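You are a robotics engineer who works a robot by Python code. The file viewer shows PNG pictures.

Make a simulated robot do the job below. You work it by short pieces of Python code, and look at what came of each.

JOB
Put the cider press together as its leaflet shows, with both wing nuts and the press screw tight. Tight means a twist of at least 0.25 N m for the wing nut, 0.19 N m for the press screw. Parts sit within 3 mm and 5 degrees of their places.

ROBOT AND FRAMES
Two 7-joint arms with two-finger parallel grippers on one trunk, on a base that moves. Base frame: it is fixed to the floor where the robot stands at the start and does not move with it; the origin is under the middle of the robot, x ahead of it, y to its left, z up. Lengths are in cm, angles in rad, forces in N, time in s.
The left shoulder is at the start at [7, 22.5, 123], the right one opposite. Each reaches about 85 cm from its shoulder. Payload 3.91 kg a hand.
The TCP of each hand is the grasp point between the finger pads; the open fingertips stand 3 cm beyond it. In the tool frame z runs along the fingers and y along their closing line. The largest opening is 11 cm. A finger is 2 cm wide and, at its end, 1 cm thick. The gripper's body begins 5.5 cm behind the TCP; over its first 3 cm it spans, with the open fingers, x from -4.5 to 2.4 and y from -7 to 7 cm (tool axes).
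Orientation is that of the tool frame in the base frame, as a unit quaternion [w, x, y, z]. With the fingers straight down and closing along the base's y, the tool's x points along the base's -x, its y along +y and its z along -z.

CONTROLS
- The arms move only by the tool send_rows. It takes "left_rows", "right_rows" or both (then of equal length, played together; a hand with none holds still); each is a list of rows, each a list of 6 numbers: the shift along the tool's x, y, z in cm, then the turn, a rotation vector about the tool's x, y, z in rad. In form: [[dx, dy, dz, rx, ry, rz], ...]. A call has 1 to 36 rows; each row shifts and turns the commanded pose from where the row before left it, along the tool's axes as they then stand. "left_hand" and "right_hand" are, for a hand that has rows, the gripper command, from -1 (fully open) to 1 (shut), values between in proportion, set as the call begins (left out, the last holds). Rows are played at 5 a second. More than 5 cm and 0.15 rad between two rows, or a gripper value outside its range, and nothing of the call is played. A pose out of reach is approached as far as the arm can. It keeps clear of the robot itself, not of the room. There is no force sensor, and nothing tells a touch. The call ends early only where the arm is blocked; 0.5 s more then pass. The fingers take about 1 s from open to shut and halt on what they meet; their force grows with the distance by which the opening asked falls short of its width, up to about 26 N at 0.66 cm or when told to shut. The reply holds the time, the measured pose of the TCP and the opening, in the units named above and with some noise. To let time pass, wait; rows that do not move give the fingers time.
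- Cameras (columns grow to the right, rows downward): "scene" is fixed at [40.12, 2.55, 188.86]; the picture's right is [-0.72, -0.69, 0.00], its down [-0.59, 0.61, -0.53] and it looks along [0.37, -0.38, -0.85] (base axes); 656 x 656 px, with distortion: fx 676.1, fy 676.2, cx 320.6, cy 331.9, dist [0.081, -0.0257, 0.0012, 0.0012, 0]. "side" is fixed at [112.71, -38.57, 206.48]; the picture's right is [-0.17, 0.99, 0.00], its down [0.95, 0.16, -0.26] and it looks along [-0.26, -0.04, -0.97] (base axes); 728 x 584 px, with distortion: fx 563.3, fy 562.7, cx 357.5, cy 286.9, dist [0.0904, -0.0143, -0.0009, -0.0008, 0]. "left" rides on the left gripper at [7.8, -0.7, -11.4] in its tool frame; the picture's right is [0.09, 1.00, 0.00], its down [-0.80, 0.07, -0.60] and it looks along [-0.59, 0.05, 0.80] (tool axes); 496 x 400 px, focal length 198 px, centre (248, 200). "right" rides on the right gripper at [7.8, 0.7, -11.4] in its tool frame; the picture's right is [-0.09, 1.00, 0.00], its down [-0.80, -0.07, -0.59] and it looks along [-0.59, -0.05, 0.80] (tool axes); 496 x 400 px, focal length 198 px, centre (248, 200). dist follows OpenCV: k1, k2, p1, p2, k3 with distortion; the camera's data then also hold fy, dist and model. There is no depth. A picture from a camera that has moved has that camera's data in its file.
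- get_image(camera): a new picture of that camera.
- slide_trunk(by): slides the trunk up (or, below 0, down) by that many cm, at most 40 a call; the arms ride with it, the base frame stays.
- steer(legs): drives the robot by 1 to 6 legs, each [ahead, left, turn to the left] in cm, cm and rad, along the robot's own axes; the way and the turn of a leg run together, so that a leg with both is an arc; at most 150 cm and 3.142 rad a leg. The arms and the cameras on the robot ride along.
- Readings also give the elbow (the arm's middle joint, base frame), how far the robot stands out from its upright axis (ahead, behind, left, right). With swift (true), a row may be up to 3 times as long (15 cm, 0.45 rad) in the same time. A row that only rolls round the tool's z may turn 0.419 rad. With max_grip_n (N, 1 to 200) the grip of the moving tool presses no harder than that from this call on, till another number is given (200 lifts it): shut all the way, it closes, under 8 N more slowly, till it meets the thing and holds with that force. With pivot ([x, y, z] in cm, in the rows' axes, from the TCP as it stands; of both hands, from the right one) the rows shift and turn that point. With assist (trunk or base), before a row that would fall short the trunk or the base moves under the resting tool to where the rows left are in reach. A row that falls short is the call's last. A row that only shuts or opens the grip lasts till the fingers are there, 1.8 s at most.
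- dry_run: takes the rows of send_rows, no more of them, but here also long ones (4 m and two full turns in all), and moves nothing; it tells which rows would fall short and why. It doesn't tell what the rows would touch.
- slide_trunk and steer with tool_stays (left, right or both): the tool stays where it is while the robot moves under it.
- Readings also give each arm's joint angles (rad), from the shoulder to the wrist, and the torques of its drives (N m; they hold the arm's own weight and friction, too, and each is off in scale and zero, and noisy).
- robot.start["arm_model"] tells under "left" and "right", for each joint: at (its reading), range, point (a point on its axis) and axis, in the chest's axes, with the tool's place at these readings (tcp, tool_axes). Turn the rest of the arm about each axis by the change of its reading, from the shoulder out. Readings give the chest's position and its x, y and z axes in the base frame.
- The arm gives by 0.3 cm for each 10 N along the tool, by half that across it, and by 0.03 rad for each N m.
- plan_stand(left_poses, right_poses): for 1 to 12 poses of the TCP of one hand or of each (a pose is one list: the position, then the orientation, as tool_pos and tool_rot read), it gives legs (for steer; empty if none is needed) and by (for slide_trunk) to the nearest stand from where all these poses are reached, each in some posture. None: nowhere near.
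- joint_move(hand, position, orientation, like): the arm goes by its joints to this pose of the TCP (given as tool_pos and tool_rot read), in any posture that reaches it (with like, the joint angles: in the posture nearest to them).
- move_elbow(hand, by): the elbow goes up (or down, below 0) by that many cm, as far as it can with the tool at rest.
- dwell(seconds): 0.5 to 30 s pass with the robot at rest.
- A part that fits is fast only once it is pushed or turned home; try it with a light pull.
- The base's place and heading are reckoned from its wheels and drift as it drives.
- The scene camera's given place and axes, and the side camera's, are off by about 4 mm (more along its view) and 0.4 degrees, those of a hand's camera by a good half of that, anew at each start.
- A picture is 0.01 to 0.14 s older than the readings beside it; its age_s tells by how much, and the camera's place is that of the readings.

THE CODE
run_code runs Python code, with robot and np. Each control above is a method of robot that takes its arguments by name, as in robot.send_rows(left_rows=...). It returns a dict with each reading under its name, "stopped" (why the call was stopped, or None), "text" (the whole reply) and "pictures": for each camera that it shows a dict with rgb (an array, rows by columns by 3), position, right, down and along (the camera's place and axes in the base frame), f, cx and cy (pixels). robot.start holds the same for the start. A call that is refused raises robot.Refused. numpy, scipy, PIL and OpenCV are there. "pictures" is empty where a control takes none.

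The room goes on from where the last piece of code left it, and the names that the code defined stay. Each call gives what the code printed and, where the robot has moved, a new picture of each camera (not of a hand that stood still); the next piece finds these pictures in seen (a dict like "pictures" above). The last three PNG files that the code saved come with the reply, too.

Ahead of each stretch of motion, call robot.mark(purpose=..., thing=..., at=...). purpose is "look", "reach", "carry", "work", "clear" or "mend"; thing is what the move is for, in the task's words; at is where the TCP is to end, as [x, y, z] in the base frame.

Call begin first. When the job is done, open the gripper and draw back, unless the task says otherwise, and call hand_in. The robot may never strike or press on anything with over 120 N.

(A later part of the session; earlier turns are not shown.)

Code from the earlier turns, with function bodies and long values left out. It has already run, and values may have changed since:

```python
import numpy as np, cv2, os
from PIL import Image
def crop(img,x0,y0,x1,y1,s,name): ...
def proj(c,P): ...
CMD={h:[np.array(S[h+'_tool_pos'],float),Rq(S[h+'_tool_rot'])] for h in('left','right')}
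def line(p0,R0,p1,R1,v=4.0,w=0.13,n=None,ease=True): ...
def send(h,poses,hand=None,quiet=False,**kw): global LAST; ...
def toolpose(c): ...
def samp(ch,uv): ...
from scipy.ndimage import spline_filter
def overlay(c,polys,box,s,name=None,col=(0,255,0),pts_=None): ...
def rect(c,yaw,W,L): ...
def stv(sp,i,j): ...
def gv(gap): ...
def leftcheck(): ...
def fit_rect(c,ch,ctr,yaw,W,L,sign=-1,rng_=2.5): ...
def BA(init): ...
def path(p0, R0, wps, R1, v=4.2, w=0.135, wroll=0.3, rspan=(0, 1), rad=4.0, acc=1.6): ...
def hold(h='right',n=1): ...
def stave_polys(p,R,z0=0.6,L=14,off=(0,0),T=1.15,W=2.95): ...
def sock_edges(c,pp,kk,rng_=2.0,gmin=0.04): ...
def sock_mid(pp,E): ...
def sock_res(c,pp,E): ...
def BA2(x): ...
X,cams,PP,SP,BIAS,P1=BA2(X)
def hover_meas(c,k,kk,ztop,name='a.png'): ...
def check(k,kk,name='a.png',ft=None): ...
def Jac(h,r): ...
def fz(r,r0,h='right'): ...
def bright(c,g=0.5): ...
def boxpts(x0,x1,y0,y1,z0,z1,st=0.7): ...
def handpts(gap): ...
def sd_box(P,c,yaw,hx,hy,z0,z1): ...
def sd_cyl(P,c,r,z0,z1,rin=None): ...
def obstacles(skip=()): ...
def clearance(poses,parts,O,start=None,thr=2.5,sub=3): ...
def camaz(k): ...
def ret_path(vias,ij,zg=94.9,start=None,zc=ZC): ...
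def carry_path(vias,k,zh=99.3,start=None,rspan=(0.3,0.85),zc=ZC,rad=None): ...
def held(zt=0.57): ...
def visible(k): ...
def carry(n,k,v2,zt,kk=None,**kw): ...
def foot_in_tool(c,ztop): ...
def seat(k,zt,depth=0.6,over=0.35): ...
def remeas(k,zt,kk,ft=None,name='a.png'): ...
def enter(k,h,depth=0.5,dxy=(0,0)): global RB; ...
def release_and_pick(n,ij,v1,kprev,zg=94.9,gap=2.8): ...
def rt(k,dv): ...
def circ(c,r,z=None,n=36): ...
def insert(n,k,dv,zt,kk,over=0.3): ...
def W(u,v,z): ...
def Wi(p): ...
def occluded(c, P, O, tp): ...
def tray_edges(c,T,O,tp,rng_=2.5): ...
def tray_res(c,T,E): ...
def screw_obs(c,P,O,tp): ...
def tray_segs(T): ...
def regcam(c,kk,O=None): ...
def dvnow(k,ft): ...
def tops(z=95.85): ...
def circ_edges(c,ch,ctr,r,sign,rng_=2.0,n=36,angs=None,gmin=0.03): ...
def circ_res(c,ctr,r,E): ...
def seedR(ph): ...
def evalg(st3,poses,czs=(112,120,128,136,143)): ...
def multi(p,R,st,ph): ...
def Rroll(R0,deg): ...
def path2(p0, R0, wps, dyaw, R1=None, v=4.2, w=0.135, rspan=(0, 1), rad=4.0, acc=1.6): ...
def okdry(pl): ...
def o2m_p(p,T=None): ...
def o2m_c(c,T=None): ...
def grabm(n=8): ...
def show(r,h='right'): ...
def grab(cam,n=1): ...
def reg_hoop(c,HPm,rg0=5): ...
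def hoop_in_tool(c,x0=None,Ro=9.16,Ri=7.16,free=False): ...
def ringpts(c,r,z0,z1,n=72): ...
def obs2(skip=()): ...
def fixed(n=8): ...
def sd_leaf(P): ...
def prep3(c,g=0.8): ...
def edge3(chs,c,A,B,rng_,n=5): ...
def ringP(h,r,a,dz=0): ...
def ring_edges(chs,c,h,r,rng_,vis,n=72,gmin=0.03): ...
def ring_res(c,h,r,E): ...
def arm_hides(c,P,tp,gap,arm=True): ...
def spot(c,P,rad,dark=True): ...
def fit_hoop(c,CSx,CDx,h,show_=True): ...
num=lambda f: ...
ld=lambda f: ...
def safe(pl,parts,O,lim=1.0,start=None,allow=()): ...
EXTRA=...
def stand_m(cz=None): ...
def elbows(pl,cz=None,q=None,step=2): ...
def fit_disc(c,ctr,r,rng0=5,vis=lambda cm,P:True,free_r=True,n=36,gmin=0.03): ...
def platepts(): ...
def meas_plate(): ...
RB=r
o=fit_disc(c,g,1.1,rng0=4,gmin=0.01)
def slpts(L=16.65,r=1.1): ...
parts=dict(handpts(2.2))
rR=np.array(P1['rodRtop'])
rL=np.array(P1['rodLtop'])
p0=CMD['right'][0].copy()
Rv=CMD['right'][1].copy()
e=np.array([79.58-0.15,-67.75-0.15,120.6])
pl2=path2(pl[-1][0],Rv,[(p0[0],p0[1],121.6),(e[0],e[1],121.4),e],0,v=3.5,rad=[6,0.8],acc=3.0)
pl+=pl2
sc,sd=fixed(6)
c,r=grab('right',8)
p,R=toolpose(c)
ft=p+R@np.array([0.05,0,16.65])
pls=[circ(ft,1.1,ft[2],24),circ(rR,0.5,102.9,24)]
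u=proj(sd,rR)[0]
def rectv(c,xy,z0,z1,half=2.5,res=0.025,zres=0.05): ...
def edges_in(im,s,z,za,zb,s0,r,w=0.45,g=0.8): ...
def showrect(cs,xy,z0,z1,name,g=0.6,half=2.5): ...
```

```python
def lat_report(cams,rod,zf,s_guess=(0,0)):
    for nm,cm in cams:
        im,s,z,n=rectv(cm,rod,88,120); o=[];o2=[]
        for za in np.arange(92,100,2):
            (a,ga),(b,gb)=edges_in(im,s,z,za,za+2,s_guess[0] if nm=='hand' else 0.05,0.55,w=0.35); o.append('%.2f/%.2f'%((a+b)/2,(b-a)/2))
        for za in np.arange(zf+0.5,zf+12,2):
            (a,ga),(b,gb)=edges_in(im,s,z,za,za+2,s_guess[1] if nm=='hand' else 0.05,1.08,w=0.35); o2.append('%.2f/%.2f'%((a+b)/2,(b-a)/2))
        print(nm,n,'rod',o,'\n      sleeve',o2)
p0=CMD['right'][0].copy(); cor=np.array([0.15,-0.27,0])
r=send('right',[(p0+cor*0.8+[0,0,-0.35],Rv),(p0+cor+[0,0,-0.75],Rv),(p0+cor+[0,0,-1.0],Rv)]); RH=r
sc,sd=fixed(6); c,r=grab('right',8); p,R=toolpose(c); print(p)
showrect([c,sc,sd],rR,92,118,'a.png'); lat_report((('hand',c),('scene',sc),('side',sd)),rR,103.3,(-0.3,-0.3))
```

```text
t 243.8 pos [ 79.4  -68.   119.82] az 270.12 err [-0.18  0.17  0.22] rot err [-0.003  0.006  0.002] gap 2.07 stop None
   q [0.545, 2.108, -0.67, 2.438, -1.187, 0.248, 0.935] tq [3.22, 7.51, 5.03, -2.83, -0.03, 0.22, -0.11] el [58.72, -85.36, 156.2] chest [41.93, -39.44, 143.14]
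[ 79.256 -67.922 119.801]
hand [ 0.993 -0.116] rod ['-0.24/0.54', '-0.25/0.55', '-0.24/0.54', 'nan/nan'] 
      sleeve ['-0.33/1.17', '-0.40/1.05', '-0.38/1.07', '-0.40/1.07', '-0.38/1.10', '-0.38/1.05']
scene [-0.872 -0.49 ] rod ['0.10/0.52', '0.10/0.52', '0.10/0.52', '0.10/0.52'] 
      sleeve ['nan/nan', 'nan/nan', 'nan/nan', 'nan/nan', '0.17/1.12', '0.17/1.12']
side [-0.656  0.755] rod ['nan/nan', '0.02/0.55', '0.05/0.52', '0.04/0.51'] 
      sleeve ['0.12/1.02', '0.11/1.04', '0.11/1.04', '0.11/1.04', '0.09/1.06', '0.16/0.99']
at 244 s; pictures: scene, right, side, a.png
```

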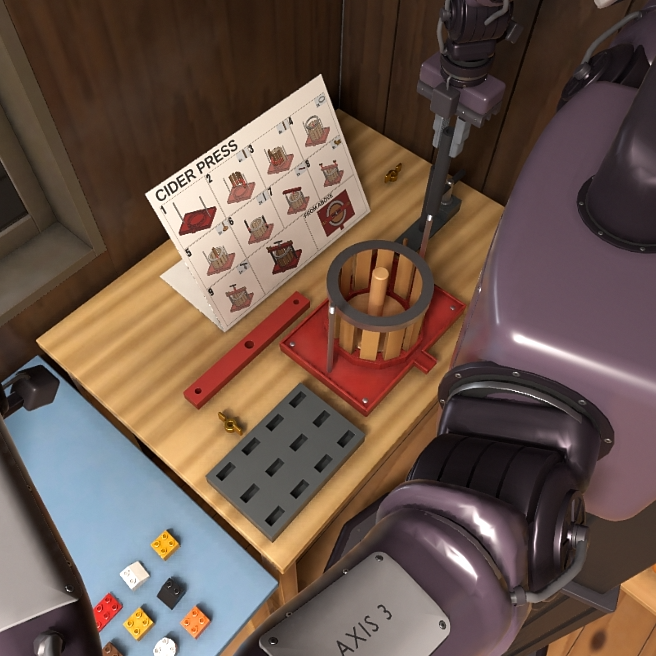

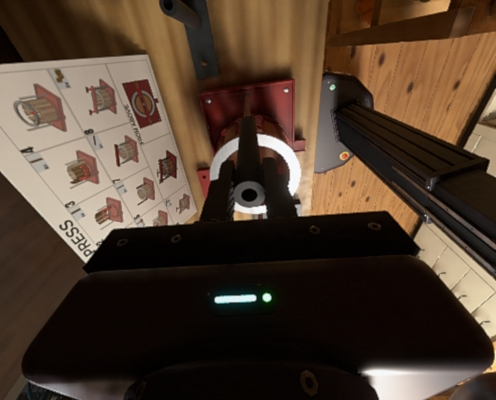

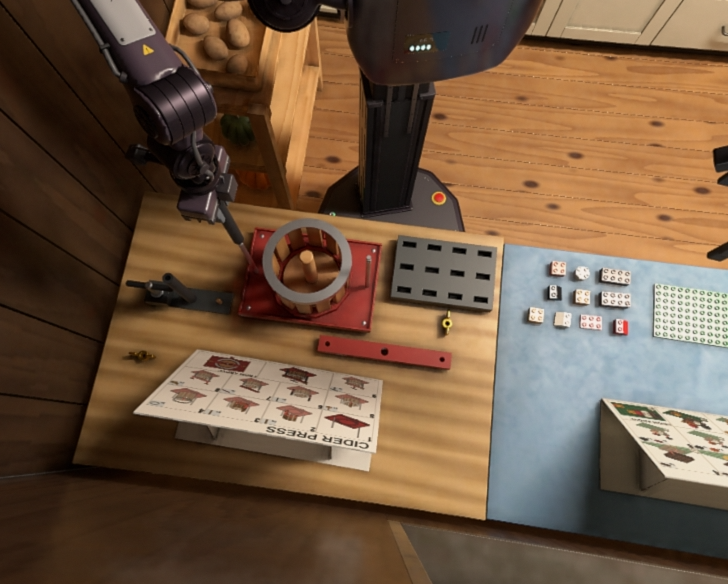

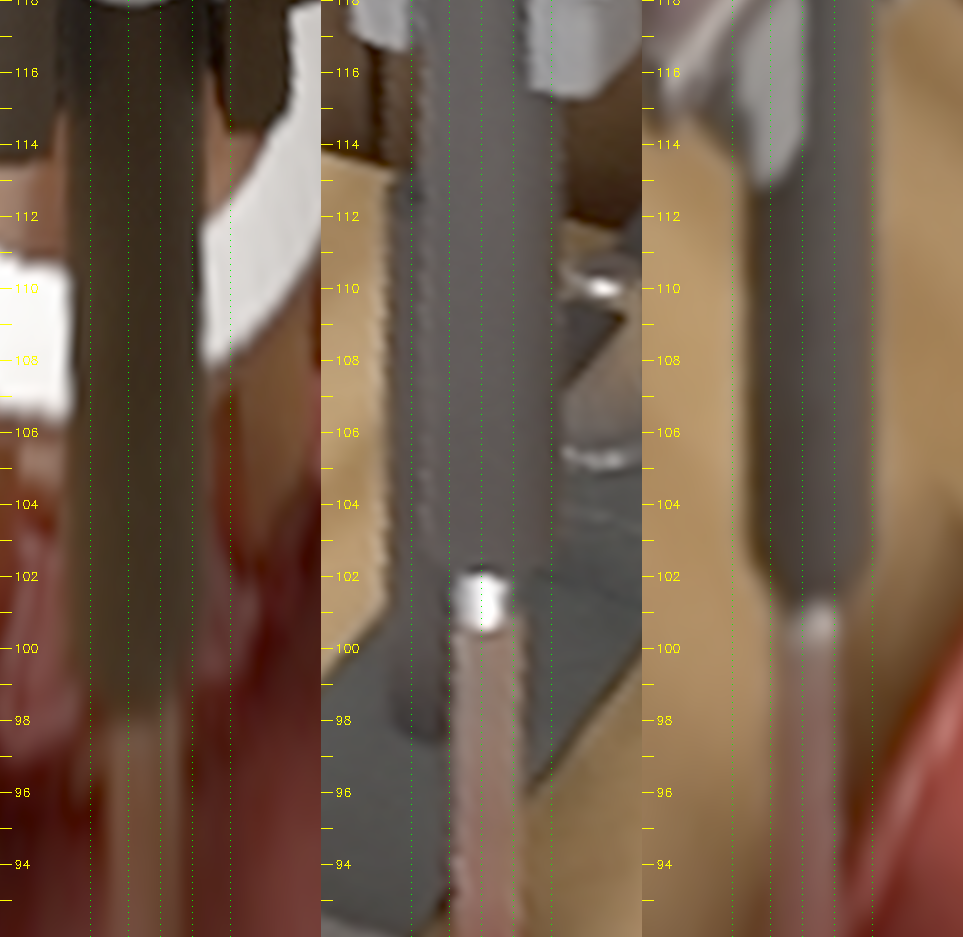

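```python
p0=CMD['right'][0].copy(); cor=np.array([0.10,-0.02,0])
r=send('right',[(p0+cor+[0,0,-0.1],Rv),(p0+cor+[0,0,-0.25],Rv),(p0+cor+[0,0,-0.55],Rv),(p0+cor+[0,0,-0.9],Rv)]); print('fz',fz(r,RH))
sc,sd=fixed(6); c,r=grab('right',8); p,R=toolpose(c); print(p)
showrect([c,sc,sd],rR,92,118,'a.png'); lat_report((('hand',c),('scene',sc),('side',sd)),rR,102.5,(-0.3,-0.3))
```

```text
t 245.0 pos [ 79.55 -67.93 118.82] az 270.12 err [-0.13  0.26  0.12] rot err [-0.003  0.006  0.002] gap 2.07 stop None
   q [0.525, 2.087, -0.688, 2.424, -1.171, 0.215, 0.93] tq [4.22, 8.08, 5.75, -2.34, -0.12, 0.33, 0.01] el [59.5, -85.17, 155.7] chest [41.95, -39.45, 143.14]
fz -3.2
[ 79.37  -68.009 118.79 ]
hand [ 0.995 -0.097] rod ['-0.39/0.56', '-0.39/0.56', '-0.41/0.59', 'nan/nan'] 
      sleeve ['-0.41/1.11', '-0.21/1.16', '-0.28/1.07', '-0.30/1.07', '-0.28/1.10', '-0.26/1.06']
scene [-0.872 -0.49 ] rod ['0.10/0.52', '0.10/0.52', '0.10/0.52', '0.10/0.52'] 
      sleeve ['nan/nan', 'nan/nan', 'nan/nan', 'nan/nan', 'nan/nan', '0.04/1.14']
side [-0.656  0.755] rod ['0.09/0.46', '0.02/0.55', '0.02/0.52', '0.02/0.50'] 
      sleeve ['-0.05/1.02', '-0.06/1.04', '-0.06/1.04', '-0.08/1.05', '-0.13/1.10', '-0.05/1.05']
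at 245 s; pictures: scene, right, side, a.png
```

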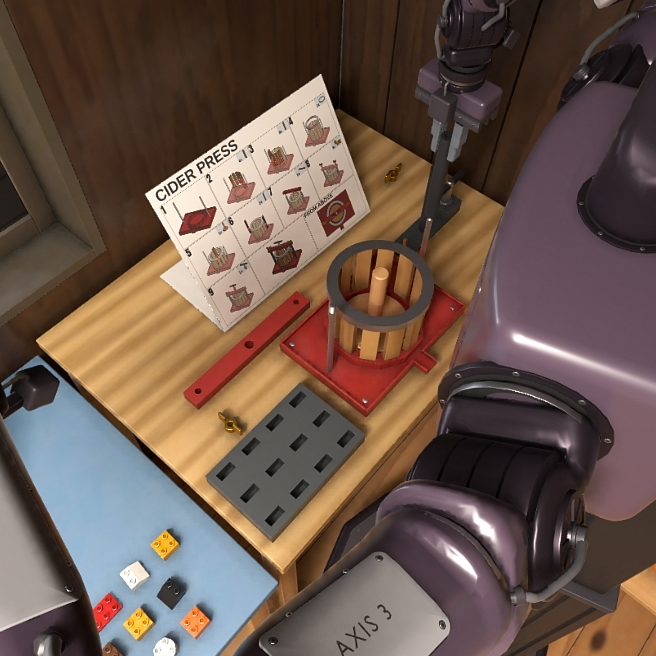

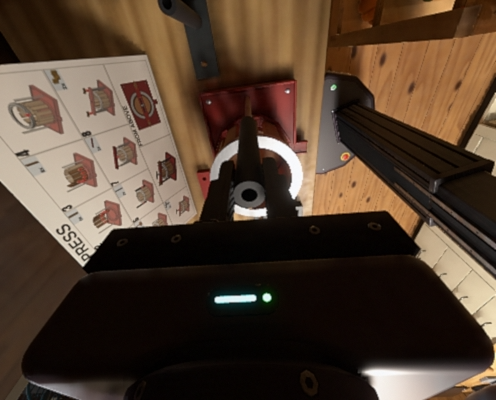

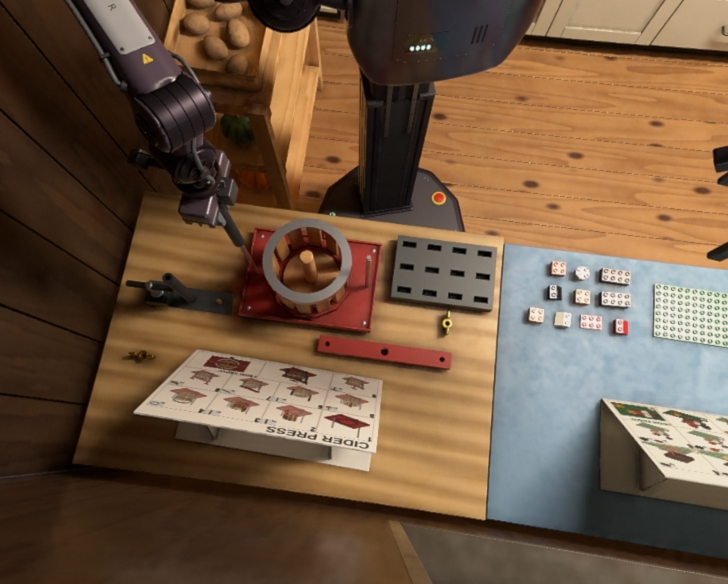

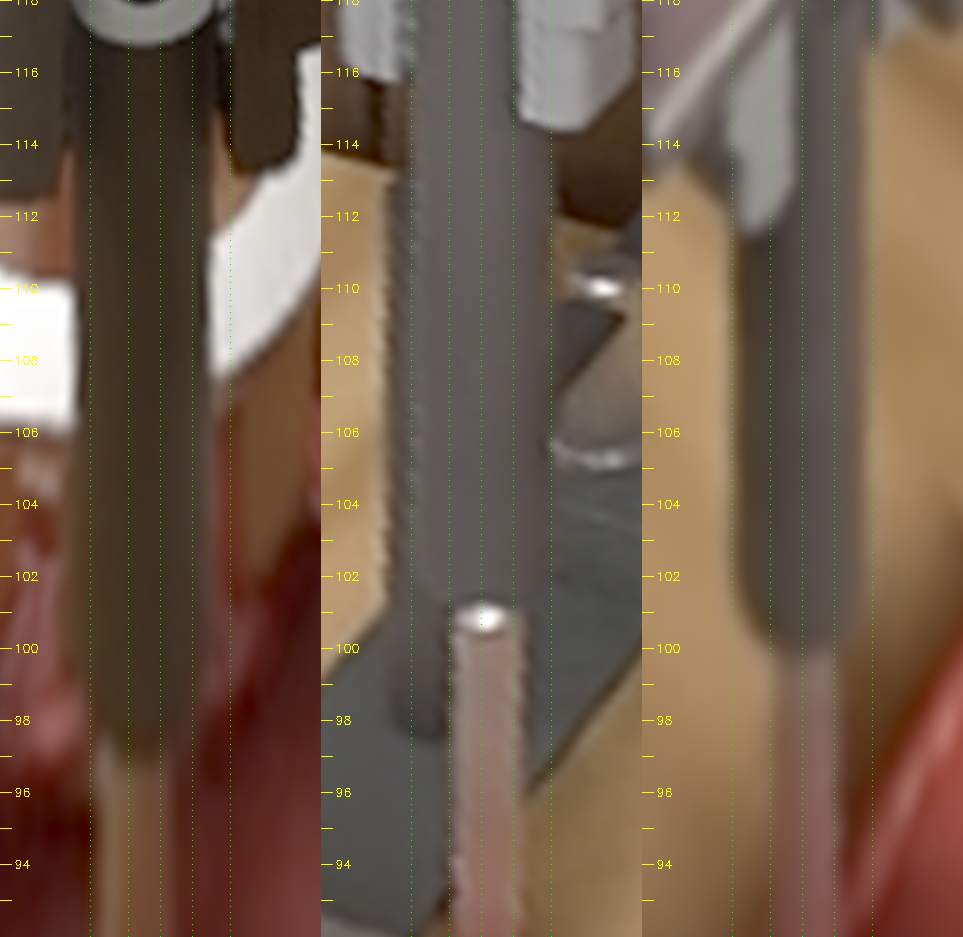

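```python
p0=CMD['right'][0].copy(); cor=np.array([-0.08,0.02,0])
zs=[0.6,1.8,3.6,5.9,8.4,10.9,13.4,15.7,17.6,19.0,19.8]
pl=[(p0+cor+[0,0,-z],Rv) for z in zs]
safe(pl+[(p0+cor+[0,0,-20.8],Rv)],handpts(2.2),obs2(['sl1','rodR']),lim=0.8)
r=send('right',pl); r1=r
c,_=grab('right',3); p,R=toolpose(c);g=np.r_[p[:2],p[2]+0.45]
crop(bright(c,0.6)['rgb'],190,90,310,230,6,'a.png')
r=send('right',[(p0+cor+[0,0,-20.3],Rv),(p0+cor+[0,0,-20.65],Rv)]); print('fz',fz(r,r1))
c,_=grab('right',3); crop(bright(c,0.6)['rgb'],190,90,310,230,6,'b.png')
```

```text
clearance {}
12 every row is in reach
t 247.6 pos [ 79.4  -67.77  99.02] az 270.29 err [-0.2   0.4   0.12] rot err [-0.004  0.007  0.005] gap 2.07 stop None
   q [0.216, 1.627, -0.958, 2.094, -0.88, -0.295, 0.716] tq [5.91, 9.92, 4.91, 2.14, -0.29, 0.57, -0.02] el [66.74, -86.54, 143.28] chest [42.0, -39.5, 142.94]
t 248.3 pos [ 79.43 -67.94  98.62] az 270.12 err [-0.17  0.23  0.57] rot err [-0.003  0.003  0.002] gap 2.07 stop None
   q [0.211, 1.611, -0.962, 2.077, -0.873, -0.3, 0.705] tq [3.32, 7.53, 2.62, 2.31, 0.22, 0.88, -0.1] el [66.85, -86.58, 142.95] chest [41.84, -39.48, 143.14]
fz 11.4
at 248 s; pictures: scene, right, side, a.png, b.png
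```

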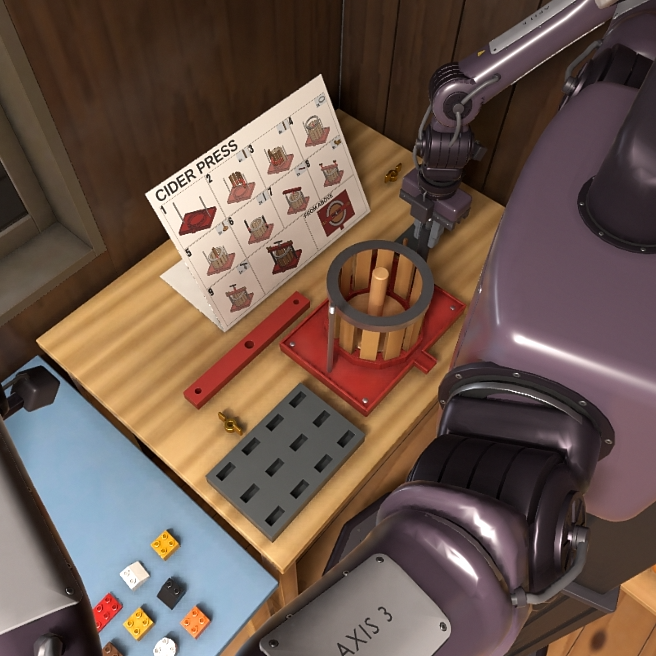

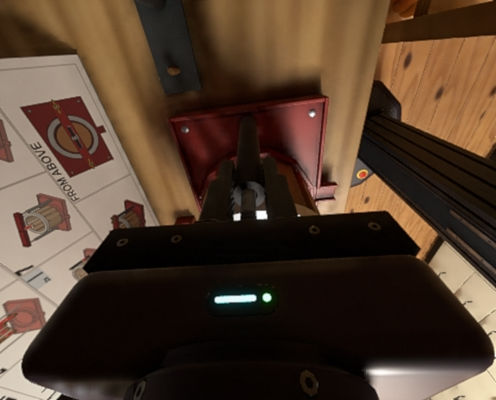

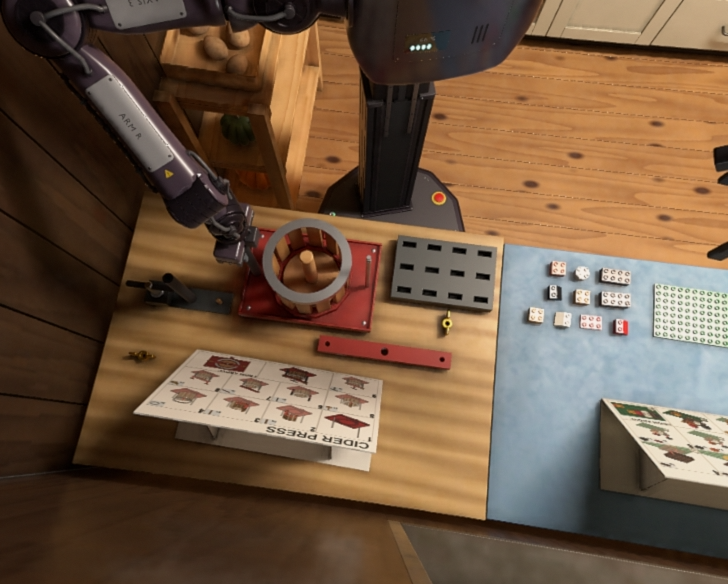

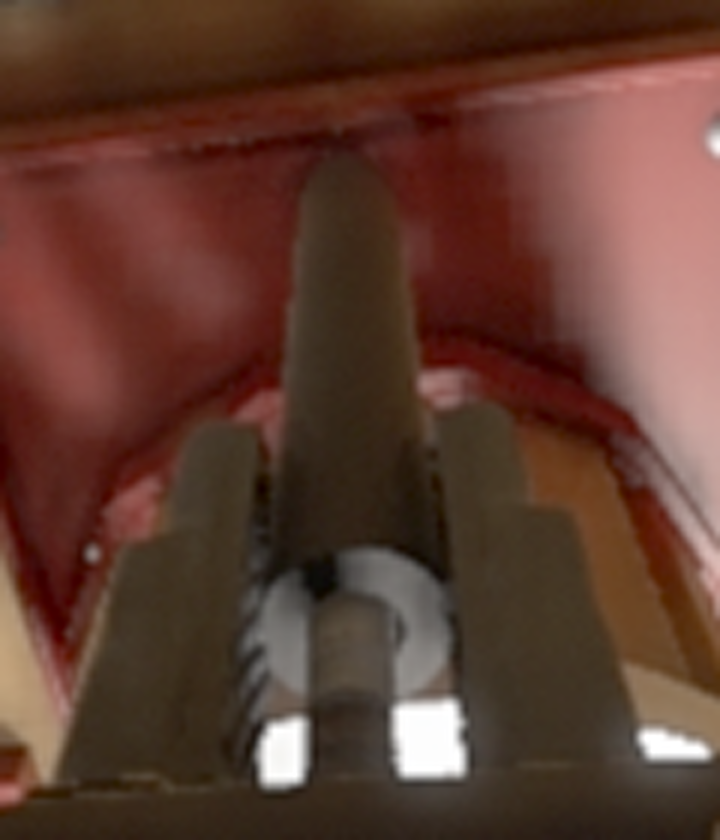

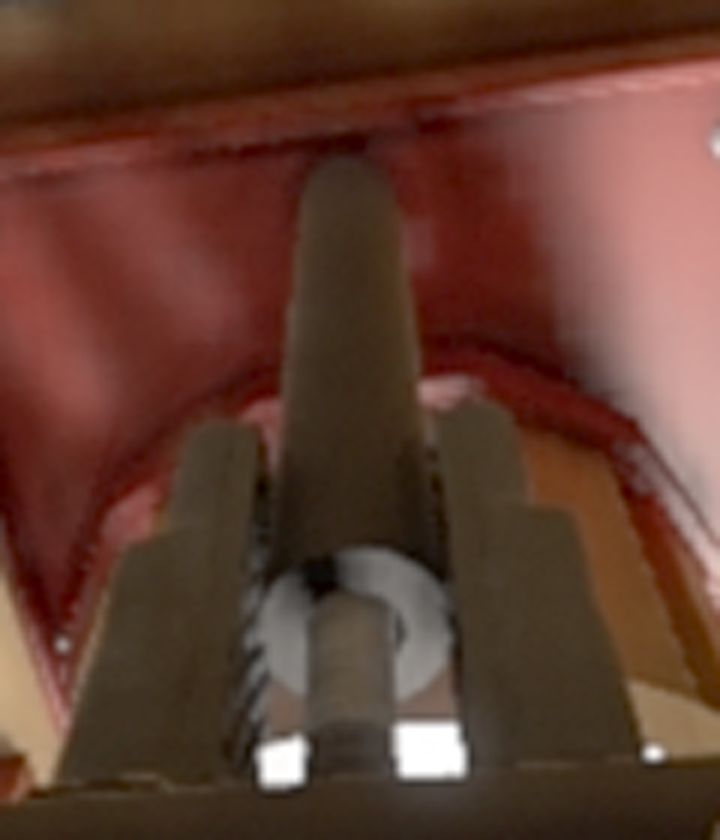

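```python
rodR_xy=np.array([79.57,-67.79]); rodL_xy=np.array([78.64,-42.25])
EXTRA['slR']=lambda P:sd_cyl(P,rodR_xy,1.1,82,99.1)
p0=CMD['right'][0].copy(); pa=p0+[0,0.1,0.45]
pl0=[(pa,Rv)]*3
t=np.array([87.92,-81.52,97.1])
pl1=path2(pa,Rv,[(79.7,-73,100.5),(87.92,-79.5,104),(t[0],t[1],101.5),t],0,v=3.5,rad=[3,4,2])
O=obs2(['sl1'])
safe(pl0+pl1,handpts(5.0),O,lim=0.9)
robot.mark(purpose='clear',thing='first sleeve',at=[79.7,-73,100.5])
r=send('right',pl0,hand=gv(5.0)); assert r['right_finger_gap']>4.2
robot.mark(purpose='reach',thing='second sleeve',at=list(t))
r=send('right',pl1); RB=r
c,_=grab('right',3); p,R=toolpose(c)
g=np.r_[p[:2],p[2]+0.35]
o=fit_disc(c,g,1.1,rng0=5,gmin=0.01); print(p,o,fit_disc(c,o[0],0.55,rng0=2,gmin=0.01))
overlay(bright(c,0.6),[circ(g,1.1,g[2],24)],(190,90,310,230),6,'a.png')
if np.linalg.norm(o[0][:2]-p[:2])<0.25 and o[2]>25:
    r=send('right',hold(),hand=1.0); print('fz',fz(r,RB))
    c,_=grab('right',3); p,R=toolpose(c);g=np.r_[p[:2],p[2]+0.35]
    print(p,fit_disc(c,g,1.1,rng0=3,gmin=0.01),fit_disc(c,g,0.55,rng0=3,gmin=0.01))
    overlay(bright(c,0.6),[circ(g,1.1,g[2],24),circ(g,1.1,g[2]-17,24)],(190,90,310,230),6,'b.png')
```

```text
clearance {('body', 'rodR'): (0.85, 0), ('fing', 'sl2'): (1.28, 11), ('fing', 'slR'): (1.36, 3), ('fing', 'rodR'): (1.95, 2)}
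Traceback (most recent call last):
  File "code98", line 8, in <module>
    safe(pl0+pl1,handpts(5.0),O,lim=0.9)
    ~~~~^^^^^^^^^^^^^^^^^^^^^^^^^^^^^^^^
  File "code71", line 4, in safe
    assert all(v[0]>=lim or k in allow for k,v in cl.items()),'too close'
           ~~~^^^^^^^^^^^^^^^^^^^^^^^^^^^^^^^^^^^^^^^^^^^^^^^
AssertionError: too close
at 248 s; pictures: none, as the robot has not moved
```

```python
safe(pl0+pl1,handpts(5.0),O,lim=0.8)
robot.mark(purpose='clear',thing='first sleeve',at=[79.7,-73,100.5])
r=send('right',pl0,hand=gv(5.0)); assert r['right_finger_gap']>4.2
robot.mark(purpose='reach',thing='second sleeve',at=list(t))
r=send('right',pl1); RB=r
c,_=grab('right',3); p,R=toolpose(c)
g=np.r_[p[:2],p[2]+0.35]
o=fit_disc(c,g,1.1,rng0=5,gmin=0.01); print(p,o,fit_disc(c,o[0],0.55,rng0=2,gmin=0.01))
overlay(bright(c,0.6),[circ(g,1.1,g[2],24)],(190,90,310,230),6,'a.png')
if np.linalg.norm(o[0][:2]-p[:2])<0.25 and o[2]>25:
    r=send('right',hold(),hand=1.0); print('fz',fz(r,RB))
    c,_=grab('right',3); p,R=toolpose(c);g=np.r_[p[:2],p[2]+0.35]
    print(p,fit_disc(c,g,1.1,rng0=3,gmin=0.01),fit_disc(c,g,0.55,rng0=3,gmin=0.01))
    overlay(bright(c,0.6),[circ(g,1.1,g[2],24),circ(g,1.1,g[2]-17,24)],(190,90,310,230),6,'b.png')
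```

```text
clearance {('body', 'rodR'): (0.85, 0), ('fing', 'sl2'): (1.28, 11), ('fing', 'slR'): (1.36, 3), ('fing', 'rodR'): (1.95, 2)}
12 every row is in reach
t 249.1 pos [ 79.25 -67.87  98.64] az 270.12 err [-0.35  0.2   0.14] rot err [-0.001  0.004  0.002] gap 4.98 stop None
   q [0.213, 1.611, -0.96, 2.082, -0.878, -0.302, 0.71] tq [5.83, 10.72, 5.35, 2.09, -0.11, 0.14, 0.01] el [66.85, -86.58, 142.95] chest [41.94, -39.41, 143.12]
t 251.4 pos [ 87.78 -81.56  97.19] az 270.12 err [-0.14 -0.04  0.09] rot err [0.    0.006 0.002] gap 4.98 stop None
   q [0.183, 1.595, -0.899, 1.585, -0.859, 0.014, 0.339] tq [6.27, 14.11, 5.37, -0.68, -0.02, 0.18, -0.05] el [66.91, -86.13, 142.36] chest [42.0, -39.54, 143.1]
[ 87.781 -81.602  97.247] (array([ 87.844, -81.533,  97.597]), np.float64(1.1194217044834862), 36, np.float64(0.07523667516787844)) (array([ 87.855, -81.537,  97.597]), np.float64(0.5166315623597367), 36, np.float64(0.0560295441077642))
t 252.3 pos [ 87.81 -81.29  97.19] az 270.12 err [-0.11  0.23  0.09] rot err [-0.006  0.003  0.002] gap 2.06 stop None
   q [0.182, 1.597, -0.901, 1.593, -0.853, 0.005, 0.344] tq [5.68, 14.15, 5.1, -0.78, -0.07, 0.34, -0.08] el [66.91, -86.13, 142.36] chest [42.0, -39.53, 143.1]
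fz 0.9
[ 87.804 -81.518  97.128] (array([ 87.812, -81.455,  97.478]), np.float64(1.1161874111759074), 35, np.float64(0.1828020880286585)) (array([ 87.803, -81.455,  97.478]), np.float64(0.5195742359591633), 36, np.float64(0.06563820018851092))
at 252 s; pictures: scene, right, side, a.png, b.png
```

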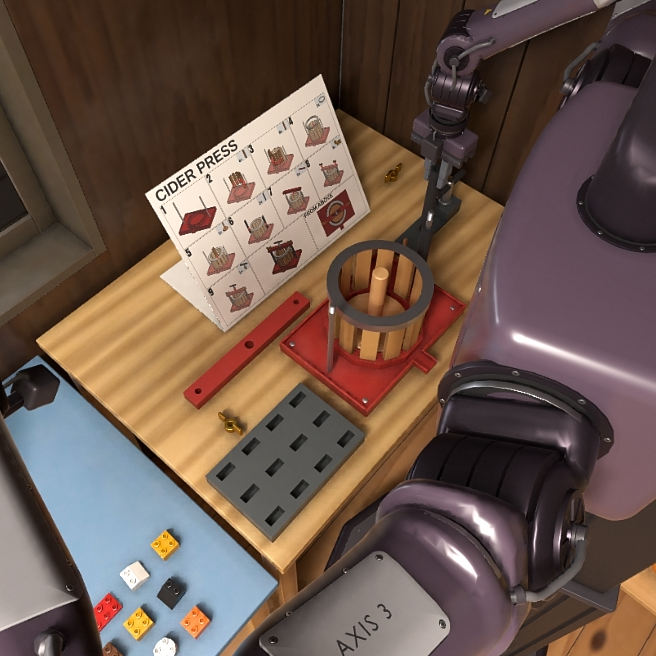

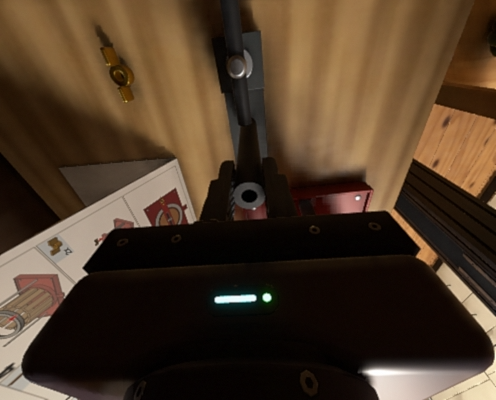

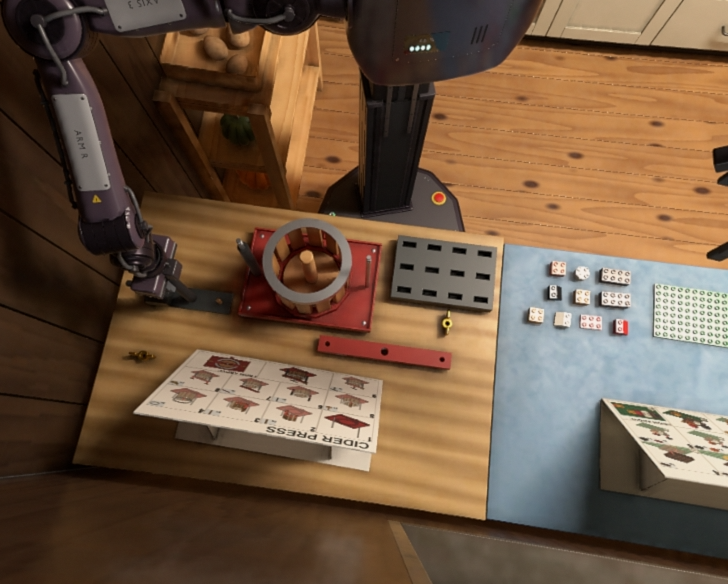

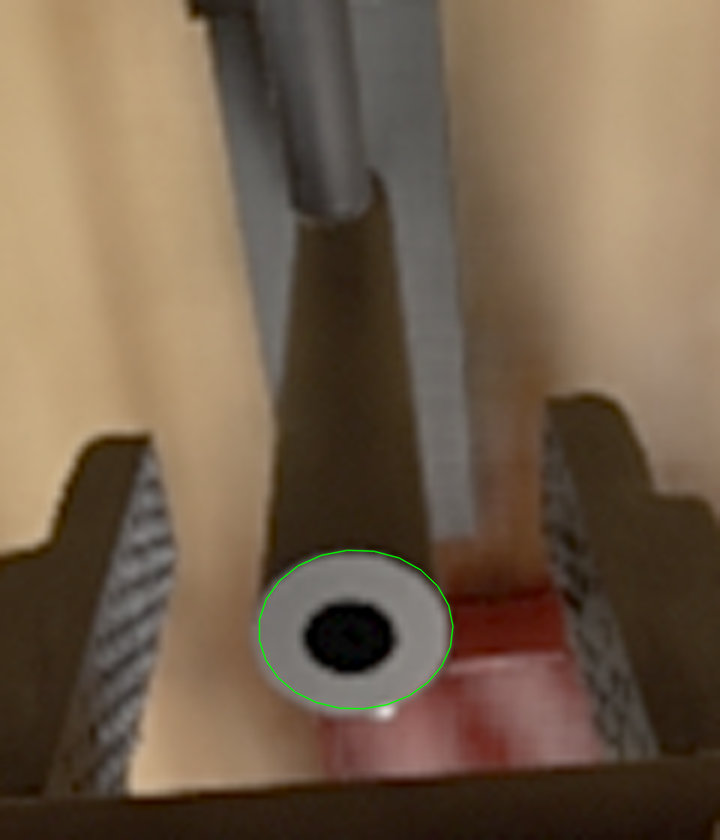

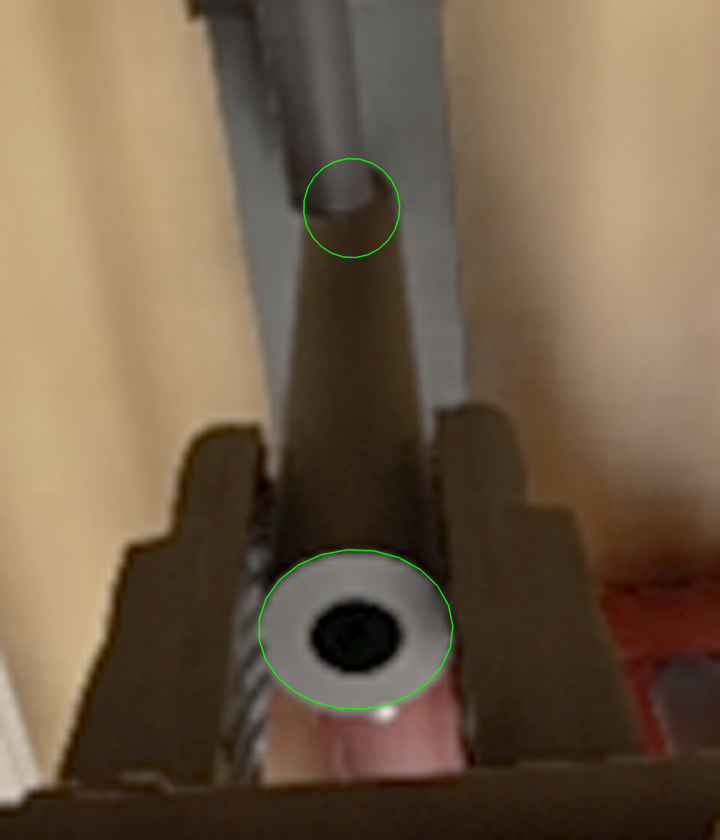

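```python
cN1,_=grab('right',8); scN,sdN=fixed(6)
crop(bright(cN1,0.6)['rgb'],80,15,160,115,9,'a.png'); crop(bright(cN1,0.6)['rgb'],195,0,285,140,7,'b.png')
p0=CMD['right'][0].copy(); Rv=CMD['right'][1].copy()
for az in (255,270,285,300):
    Re=Rroll(Rv,az-270)
    e=np.array([rodL_xy[0]+0.0,rodL_xy[1]-0.35,120.3])
    pl=[(p0+[0,0,0.5],Rv),(p0+[0,0,1.6],Rv),(p0+[0,0,3.2],Rv),(p0+[0,0,5.2],Rv)]
    pl2=path2(pl[-1][0],Rv,[(p0[0],p0[1],112),(87.5,-66,119.5),(80.5,-46,121.6),(e[0],e[1],121.4),e],az-270,v=3.8,rad=[5,8,4,0.6],acc=2.5,rspan=(0.3,0.9))
    pl+=pl2
    dn=line(e,Re,e-[0,0,22.2],Re,n=6,ease=False)
    print(az,clearance(pl,parts,obs2(['sl1','sl2','table']),None,3,3)); okdry(pl+dn); elbows(pl+dn,143.1,step=2)
```

```text
255 {('sleeve', 'screw'): (0.59, 4), ('sleeve', 'rodL'): (0.8, 18)}
25 right hand would fall short: row 23, 24, 25 (row 23: joint 1, 2 at its end (1 is at the shoulder); short by 2.8 cm and 0.0 rad; another posture of the arm reaches the last pose; with assist the robot looks for a place from which the rows are in reach)
margin,elbow [(0.6, 67, -86, 143), (0.73, 68, -85, 147), (0.71, 67, -85, 150), (0.58, 65, -85, 154), (0.5, 65, -83, 157), (0.38, 66, -83, 157), (0.27, 69, -82, 156), (0.19, 73, -80, 155), (0.18, 78, -74, 155), (0.18, 80, -70, 155), (0.08, 82, -67, 154), (-0.06, 84, -63, 151), (-0.21, 85, -58, 148), (-0.21, 85, -58, 148)]
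270 {('sleeve', 'screw'): (0.59, 4), ('sleeve', 'rodL'): (0.8, 18)}
25 right hand would fall short: row 23, 24, 25 (row 23: joint 1, 2 at its end (1 is at the shoulder); short by 2.8 cm and 0.0 rad; another posture of the arm reaches the last pose; with assist the robot looks for a place from which the rows are in reach)
margin,elbow [(0.6, 67, -86, 143), (0.73, 68, -85, 147), (0.71, 67, -85, 150), (0.58, 65, -85, 154), (0.5, 65, -83, 157), (0.38, 66, -83, 157), (0.27, 69, -82, 156), (0.19, 73, -80, 155), (0.18, 78, -74, 155), (0.18, 80, -70, 155), (0.08, 82, -67, 154), (-0.06, 84, -63, 151), (-0.21, 85, -58, 148), (-0.21, 85, -58, 148)]
285 {('sleeve', 'screw'): (0.59, 4), ('sleeve', 'rodL'): (0.8, 18)}
25 right hand would fall short: row 23, 24, 25 (row 23: joint 1, 2 at its end (1 is at the shoulder); short by 2.8 cm and 0.0 rad; another posture of the arm reaches the last pose; with assist the robot looks for a place from which the rows are in reach)
margin,elbow [(0.6, 67, -86, 143), (0.73, 68, -85, 147), (0.71, 67, -85, 150), (0.58, 65, -85, 154), (0.5, 65, -83, 157), (0.38, 66, -83, 157), (0.27, 69, -82, 156), (0.19, 73, -80, 155), (0.18, 78, -74, 155), (0.18, 80, -70, 155), (0.08, 82, -67, 154), (-0.06, 84, -63, 151), (-0.21, 85, -58, 148), (-0.21, 85, -58, 148)]
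300 {('sleeve', 'screw'): (0.59, 4), ('sleeve', 'rodL'): (0.8, 18)}
25 right hand would fall short: row 23, 24, 25 (row 23: joint 1, 2 at its end (1 is at the shoulder); short by 2.8 cm and 0.0 rad; another posture of the arm reaches the last pose; with assist the robot looks for a place from which the rows are in reach)
margin,elbow [(0.6, 67, -86, 143), (0.73, 68, -85, 147), (0.71, 67, -85, 150), (0.58, 65, -85, 154), (0.5, 65, -83, 157), (0.38, 66, -83, 157), (0.27, 69, -82, 156), (0.19, 73, -80, 155), (0.18, 78, -74, 155), (0.18, 80, -70, 155), (0.08, 82, -67, 154), (-0.06, 84, -63, 151), (-0.21, 85, -58, 148), (-0.21, 85, -58, 148)]
at 252 s; pictures: scene, side, a.png, b.png
```

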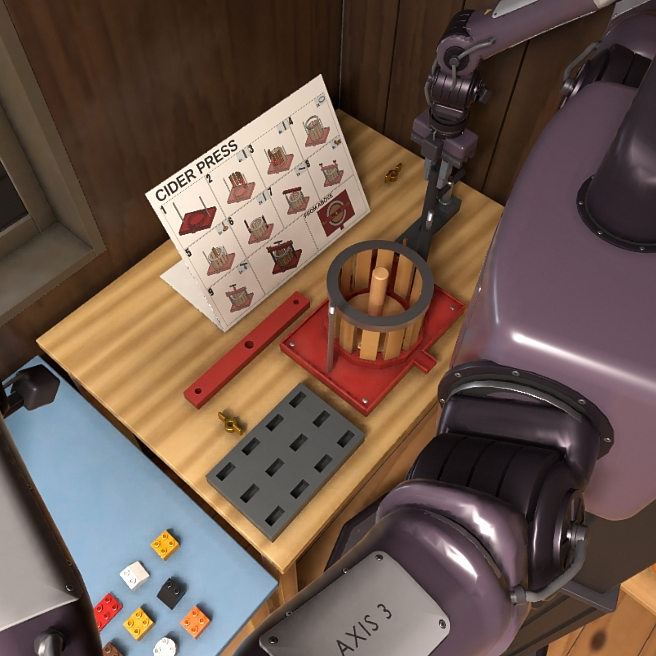

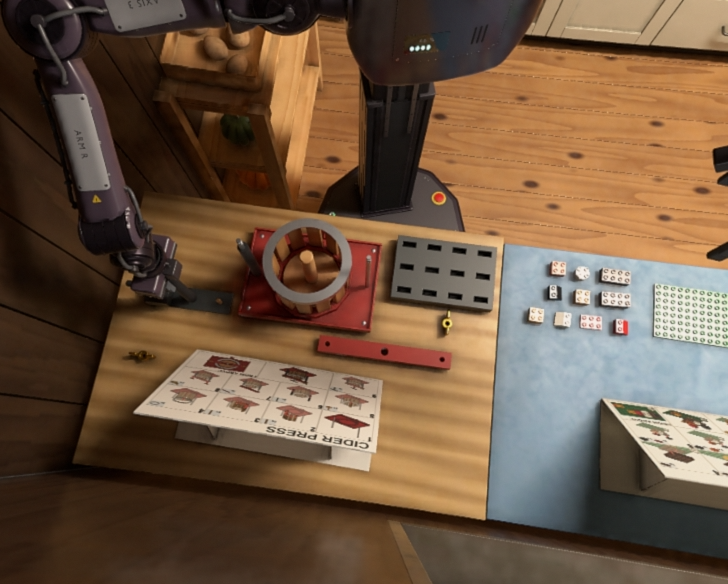

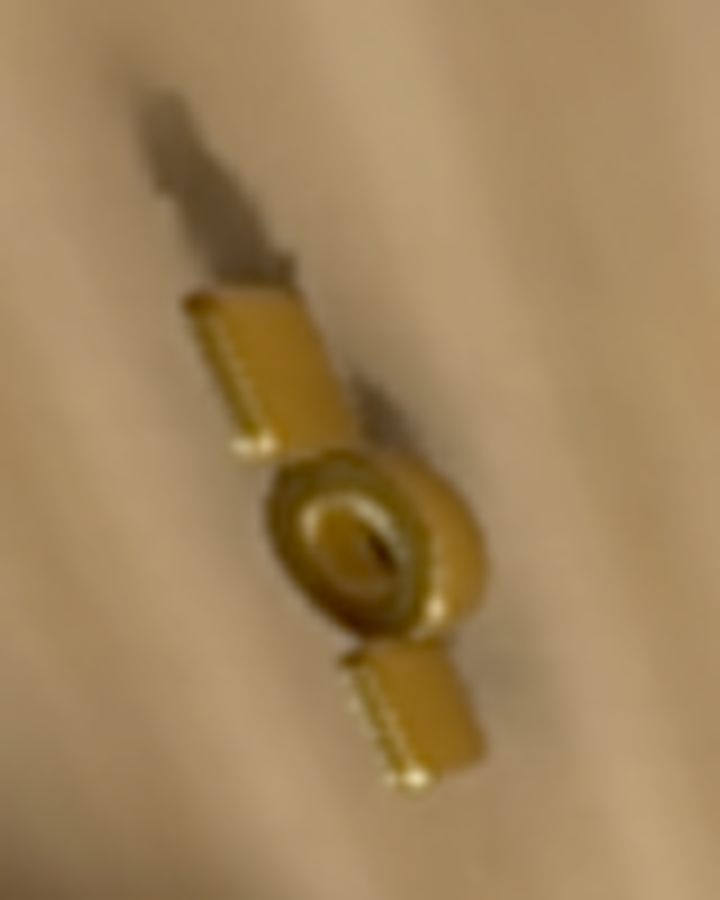

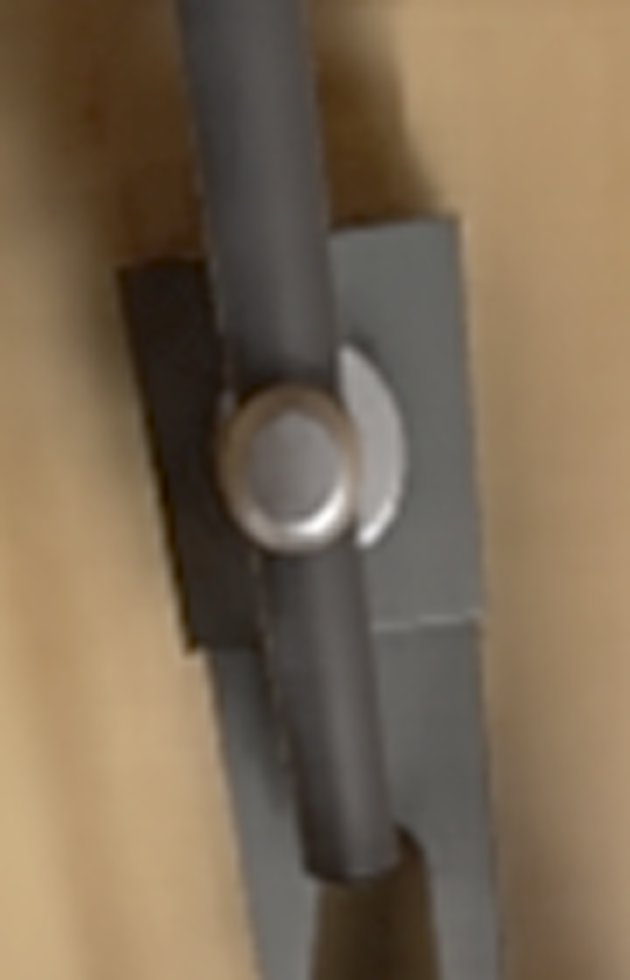

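```python
e=np.array([rodL_xy[0]+0.05,rodL_xy[1]-0.35,120.3])
pl=[(p0+[0,0,0.5],Rv),(p0+[0,0,1.6],Rv),(p0+[0,0,3.2],Rv),(p0+[0,0,5.2],Rv)]
pl+=path2(pl[-1][0],Rv,[(p0[0],p0[1],112),(87.5,-66,119.5),(80.5,-46,121.6),(e[0],e[1],121.4),e],0,v=3.8,rad=[5,8,4,0.6],acc=2.5)
safe(pl,parts,obs2(['sl1','sl2','table']),lim=0.55)
robot.mark(purpose='carry',thing='second sleeve',at=[78.64,-42.25,98.6])
r=send('right',pl); RH=r
sc,sd=fixed(6); c,r=grab('right',8); p,R=toolpose(c); print(p)
showrect([c,sc,sd],rL,92,118,'a.png'); lat_report((('hand',c),('scene',sc),('side',sd)),rL,104,(-0.3,-0.3))
```

```text
clearance {('sleeve', 'screw'): (0.59, 4), ('sleeve', 'rodL'): (0.8, 18)}
19 every row is in reach
t 257.3 pos [ 78.38 -42.34 120.35] az 270.04 err [-0.31  0.26  0.05] rot err [-0.003  0.006  0.001] gap 2.06 stop None
   q [-0.819, 2.463, 0.929, 2.368, -1.084, 0.311, 1.911] tq [12.15, 1.04, 5.22, -2.78, -0.02, 0.21, -0.01] el [79.14, -68.76, 158.9] chest [42.06, -39.25, 142.98]
[ 78.247 -42.267 120.311]
hand [ 0.993 -0.114] rod ['-0.20/0.42', '-0.19/0.41', '-0.20/0.40', '-0.20/0.35'] 
      sleeve ['-0.46/1.06', '-0.46/1.06', '-0.45/1.05', '-0.44/1.06', '-0.43/1.05', '-0.41/1.04']
scene [-0.759 -0.651] rod ['-0.00/0.55', '0.04/0.61', '0.07/0.57', '0.04/0.59'] 
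      sleeve ['0.11/1.06', '0.05/1.02', '0.09/1.11', '0.11/1.11', '0.10/1.07', '0.20/1.20']
side [-0.1    0.995] rod ['-0.08/0.37', '-0.06/0.39', '-0.09/0.39', '-0.09/0.39'] 
      sleeve ['0.20/1.12', '0.17/1.10', '0.17/1.10', 'nan/nan', 'nan/nan', '0.10/1.20']
at 257 s; pictures: scene, right, side, a.png
```

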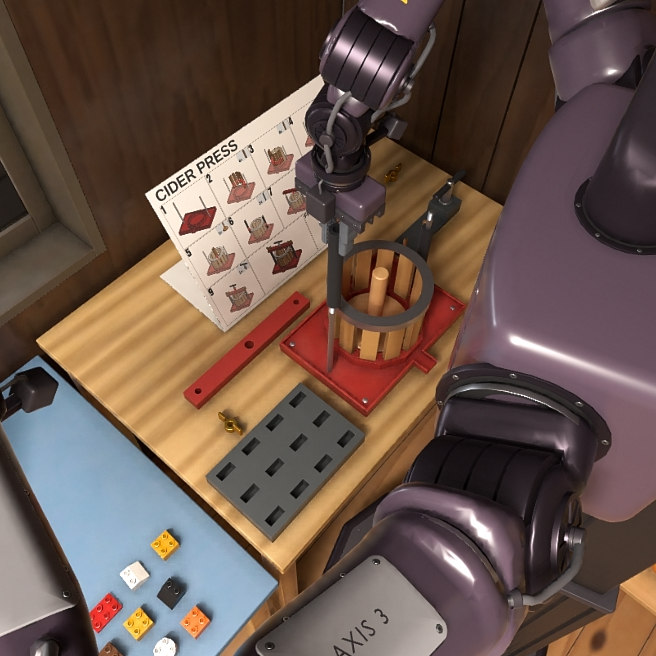

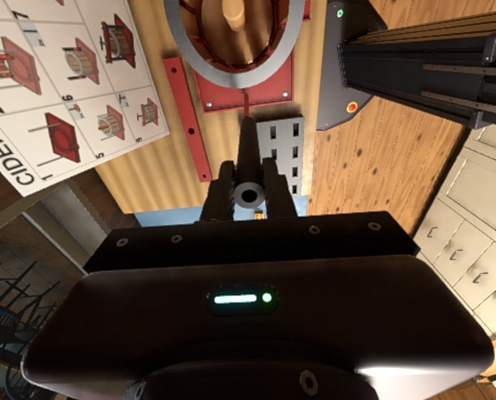

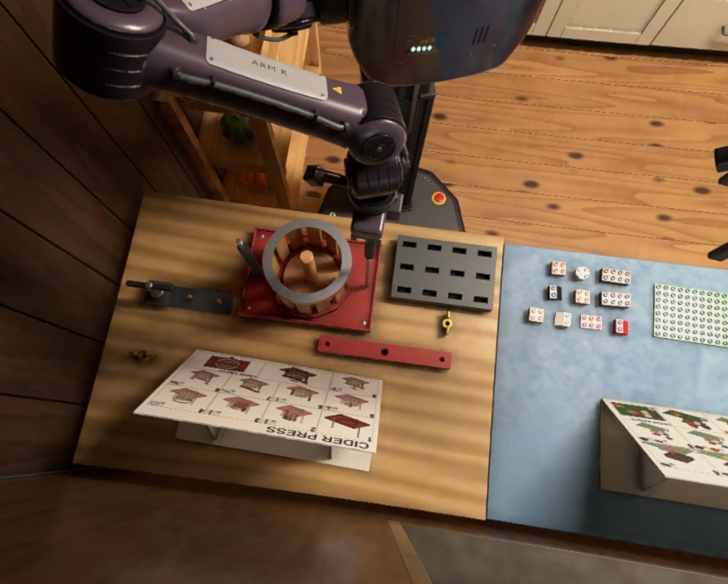

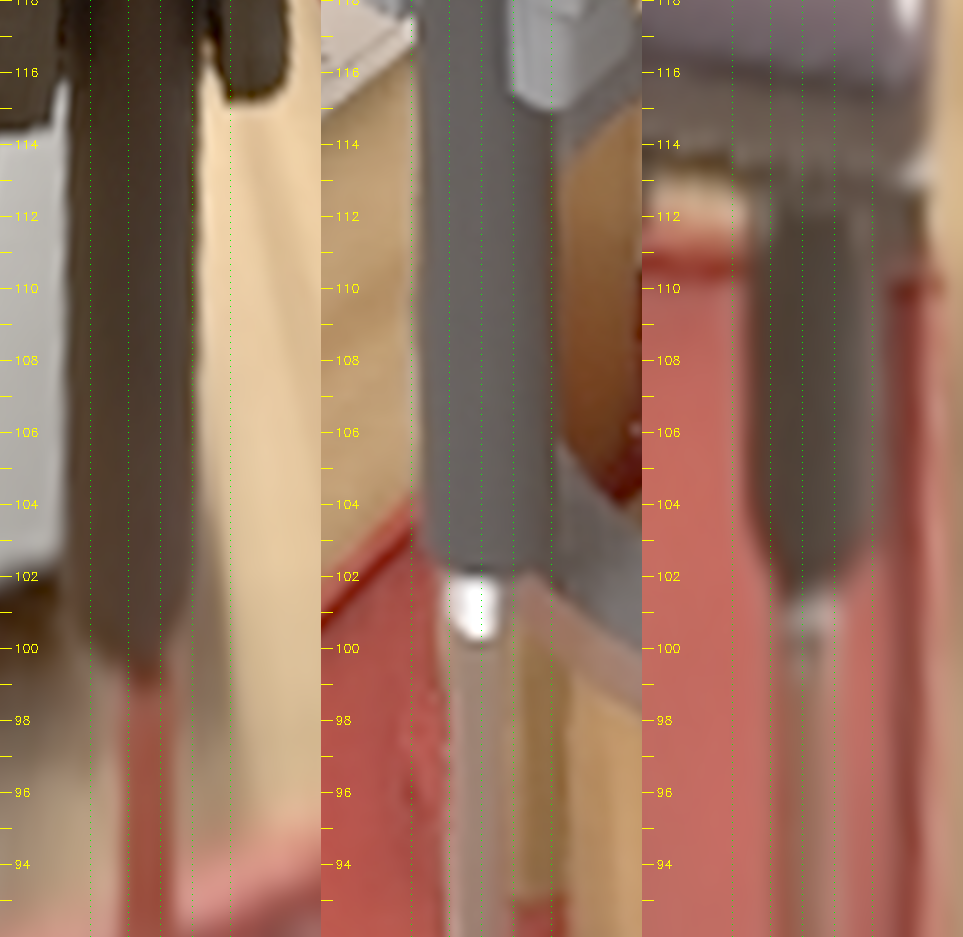

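```python
p0=CMD['right'][0].copy(); cor=np.array([0.22,-0.14,0])
r=send('right',[(p0+cor*0.8+[0,0,-0.25],Rv),(p0+cor+[0,0,-0.5],Rv),(p0+cor+[0,0,-0.65],Rv)]); RH=r
sc,sd=fixed(6); c,r=grab('right',8); p,R=toolpose(c); print(p)
showrect([c,sc,sd],rL,86,112,'a.png'); lat_report((('hand',c),('scene',sc),('side',sd)),rL,103.3,(-0.3,-0.3))
import matplotlib
for nm,cm in (('scene',sc),('side',sd)):
    im,s,z,n=rectv(cm,rL,84,100)
    for za,zb in ((86,91),(94,99)):
        m=(z>=za)&(z<=zb); pr=im[m].mean(0); print(nm,za,[(round(float(s[i]),1),int(pr[i,0]),int(pr[i,1])) for i in range(64,137,4)])
```

```text
t 258.3 pos [ 78.7  -42.42 119.8 ] az 270.04 err [-0.21  0.32  0.15] rot err [-0.004  0.004  0.001] gap 2.06 stop None
   q [-0.834, 2.464, 0.911, 2.356, -1.075, 0.291, 1.897] tq [11.94, 1.52, 5.1, -3.38, 0.02, 0.25, -0.1] el [79.57, -68.87, 158.42] chest [42.07, -39.24, 142.98]
[ 78.691 -42.476 119.718]
hand [ 0.998 -0.059] rod ['nan/nan', 'nan/nan', 'nan/nan', 'nan/nan'] 
      sleeve ['nan/nan', 'nan/nan', 'nan/nan', 'nan/nan', 'nan/nan', 'nan/nan']
scene [-0.759 -0.651] rod ['-0.00/0.55', '0.04/0.61', '0.07/0.57', '0.04/0.59'] 
      sleeve ['-0.08/1.07', '0.01/1.16', '-0.08/1.10', '-0.08/1.12', '-0.09/1.11', '-0.03/1.20']
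side [-0.1    0.995] rod ['-0.08/0.40', '-0.08/0.37', 'nan/nan', 'nan/nan'] 
      sleeve ['-0.13/0.97', '-0.11/0.96', 'nan/nan', 'nan/nan', 'nan/nan', 'nan/nan']
Traceback (most recent call last):
  File "code102", line 5, in <module>
    import matplotlib
ModuleNotFoundError: No module named 'matplotlib'
at 258 s; pictures: scene, right, side, a.png
```

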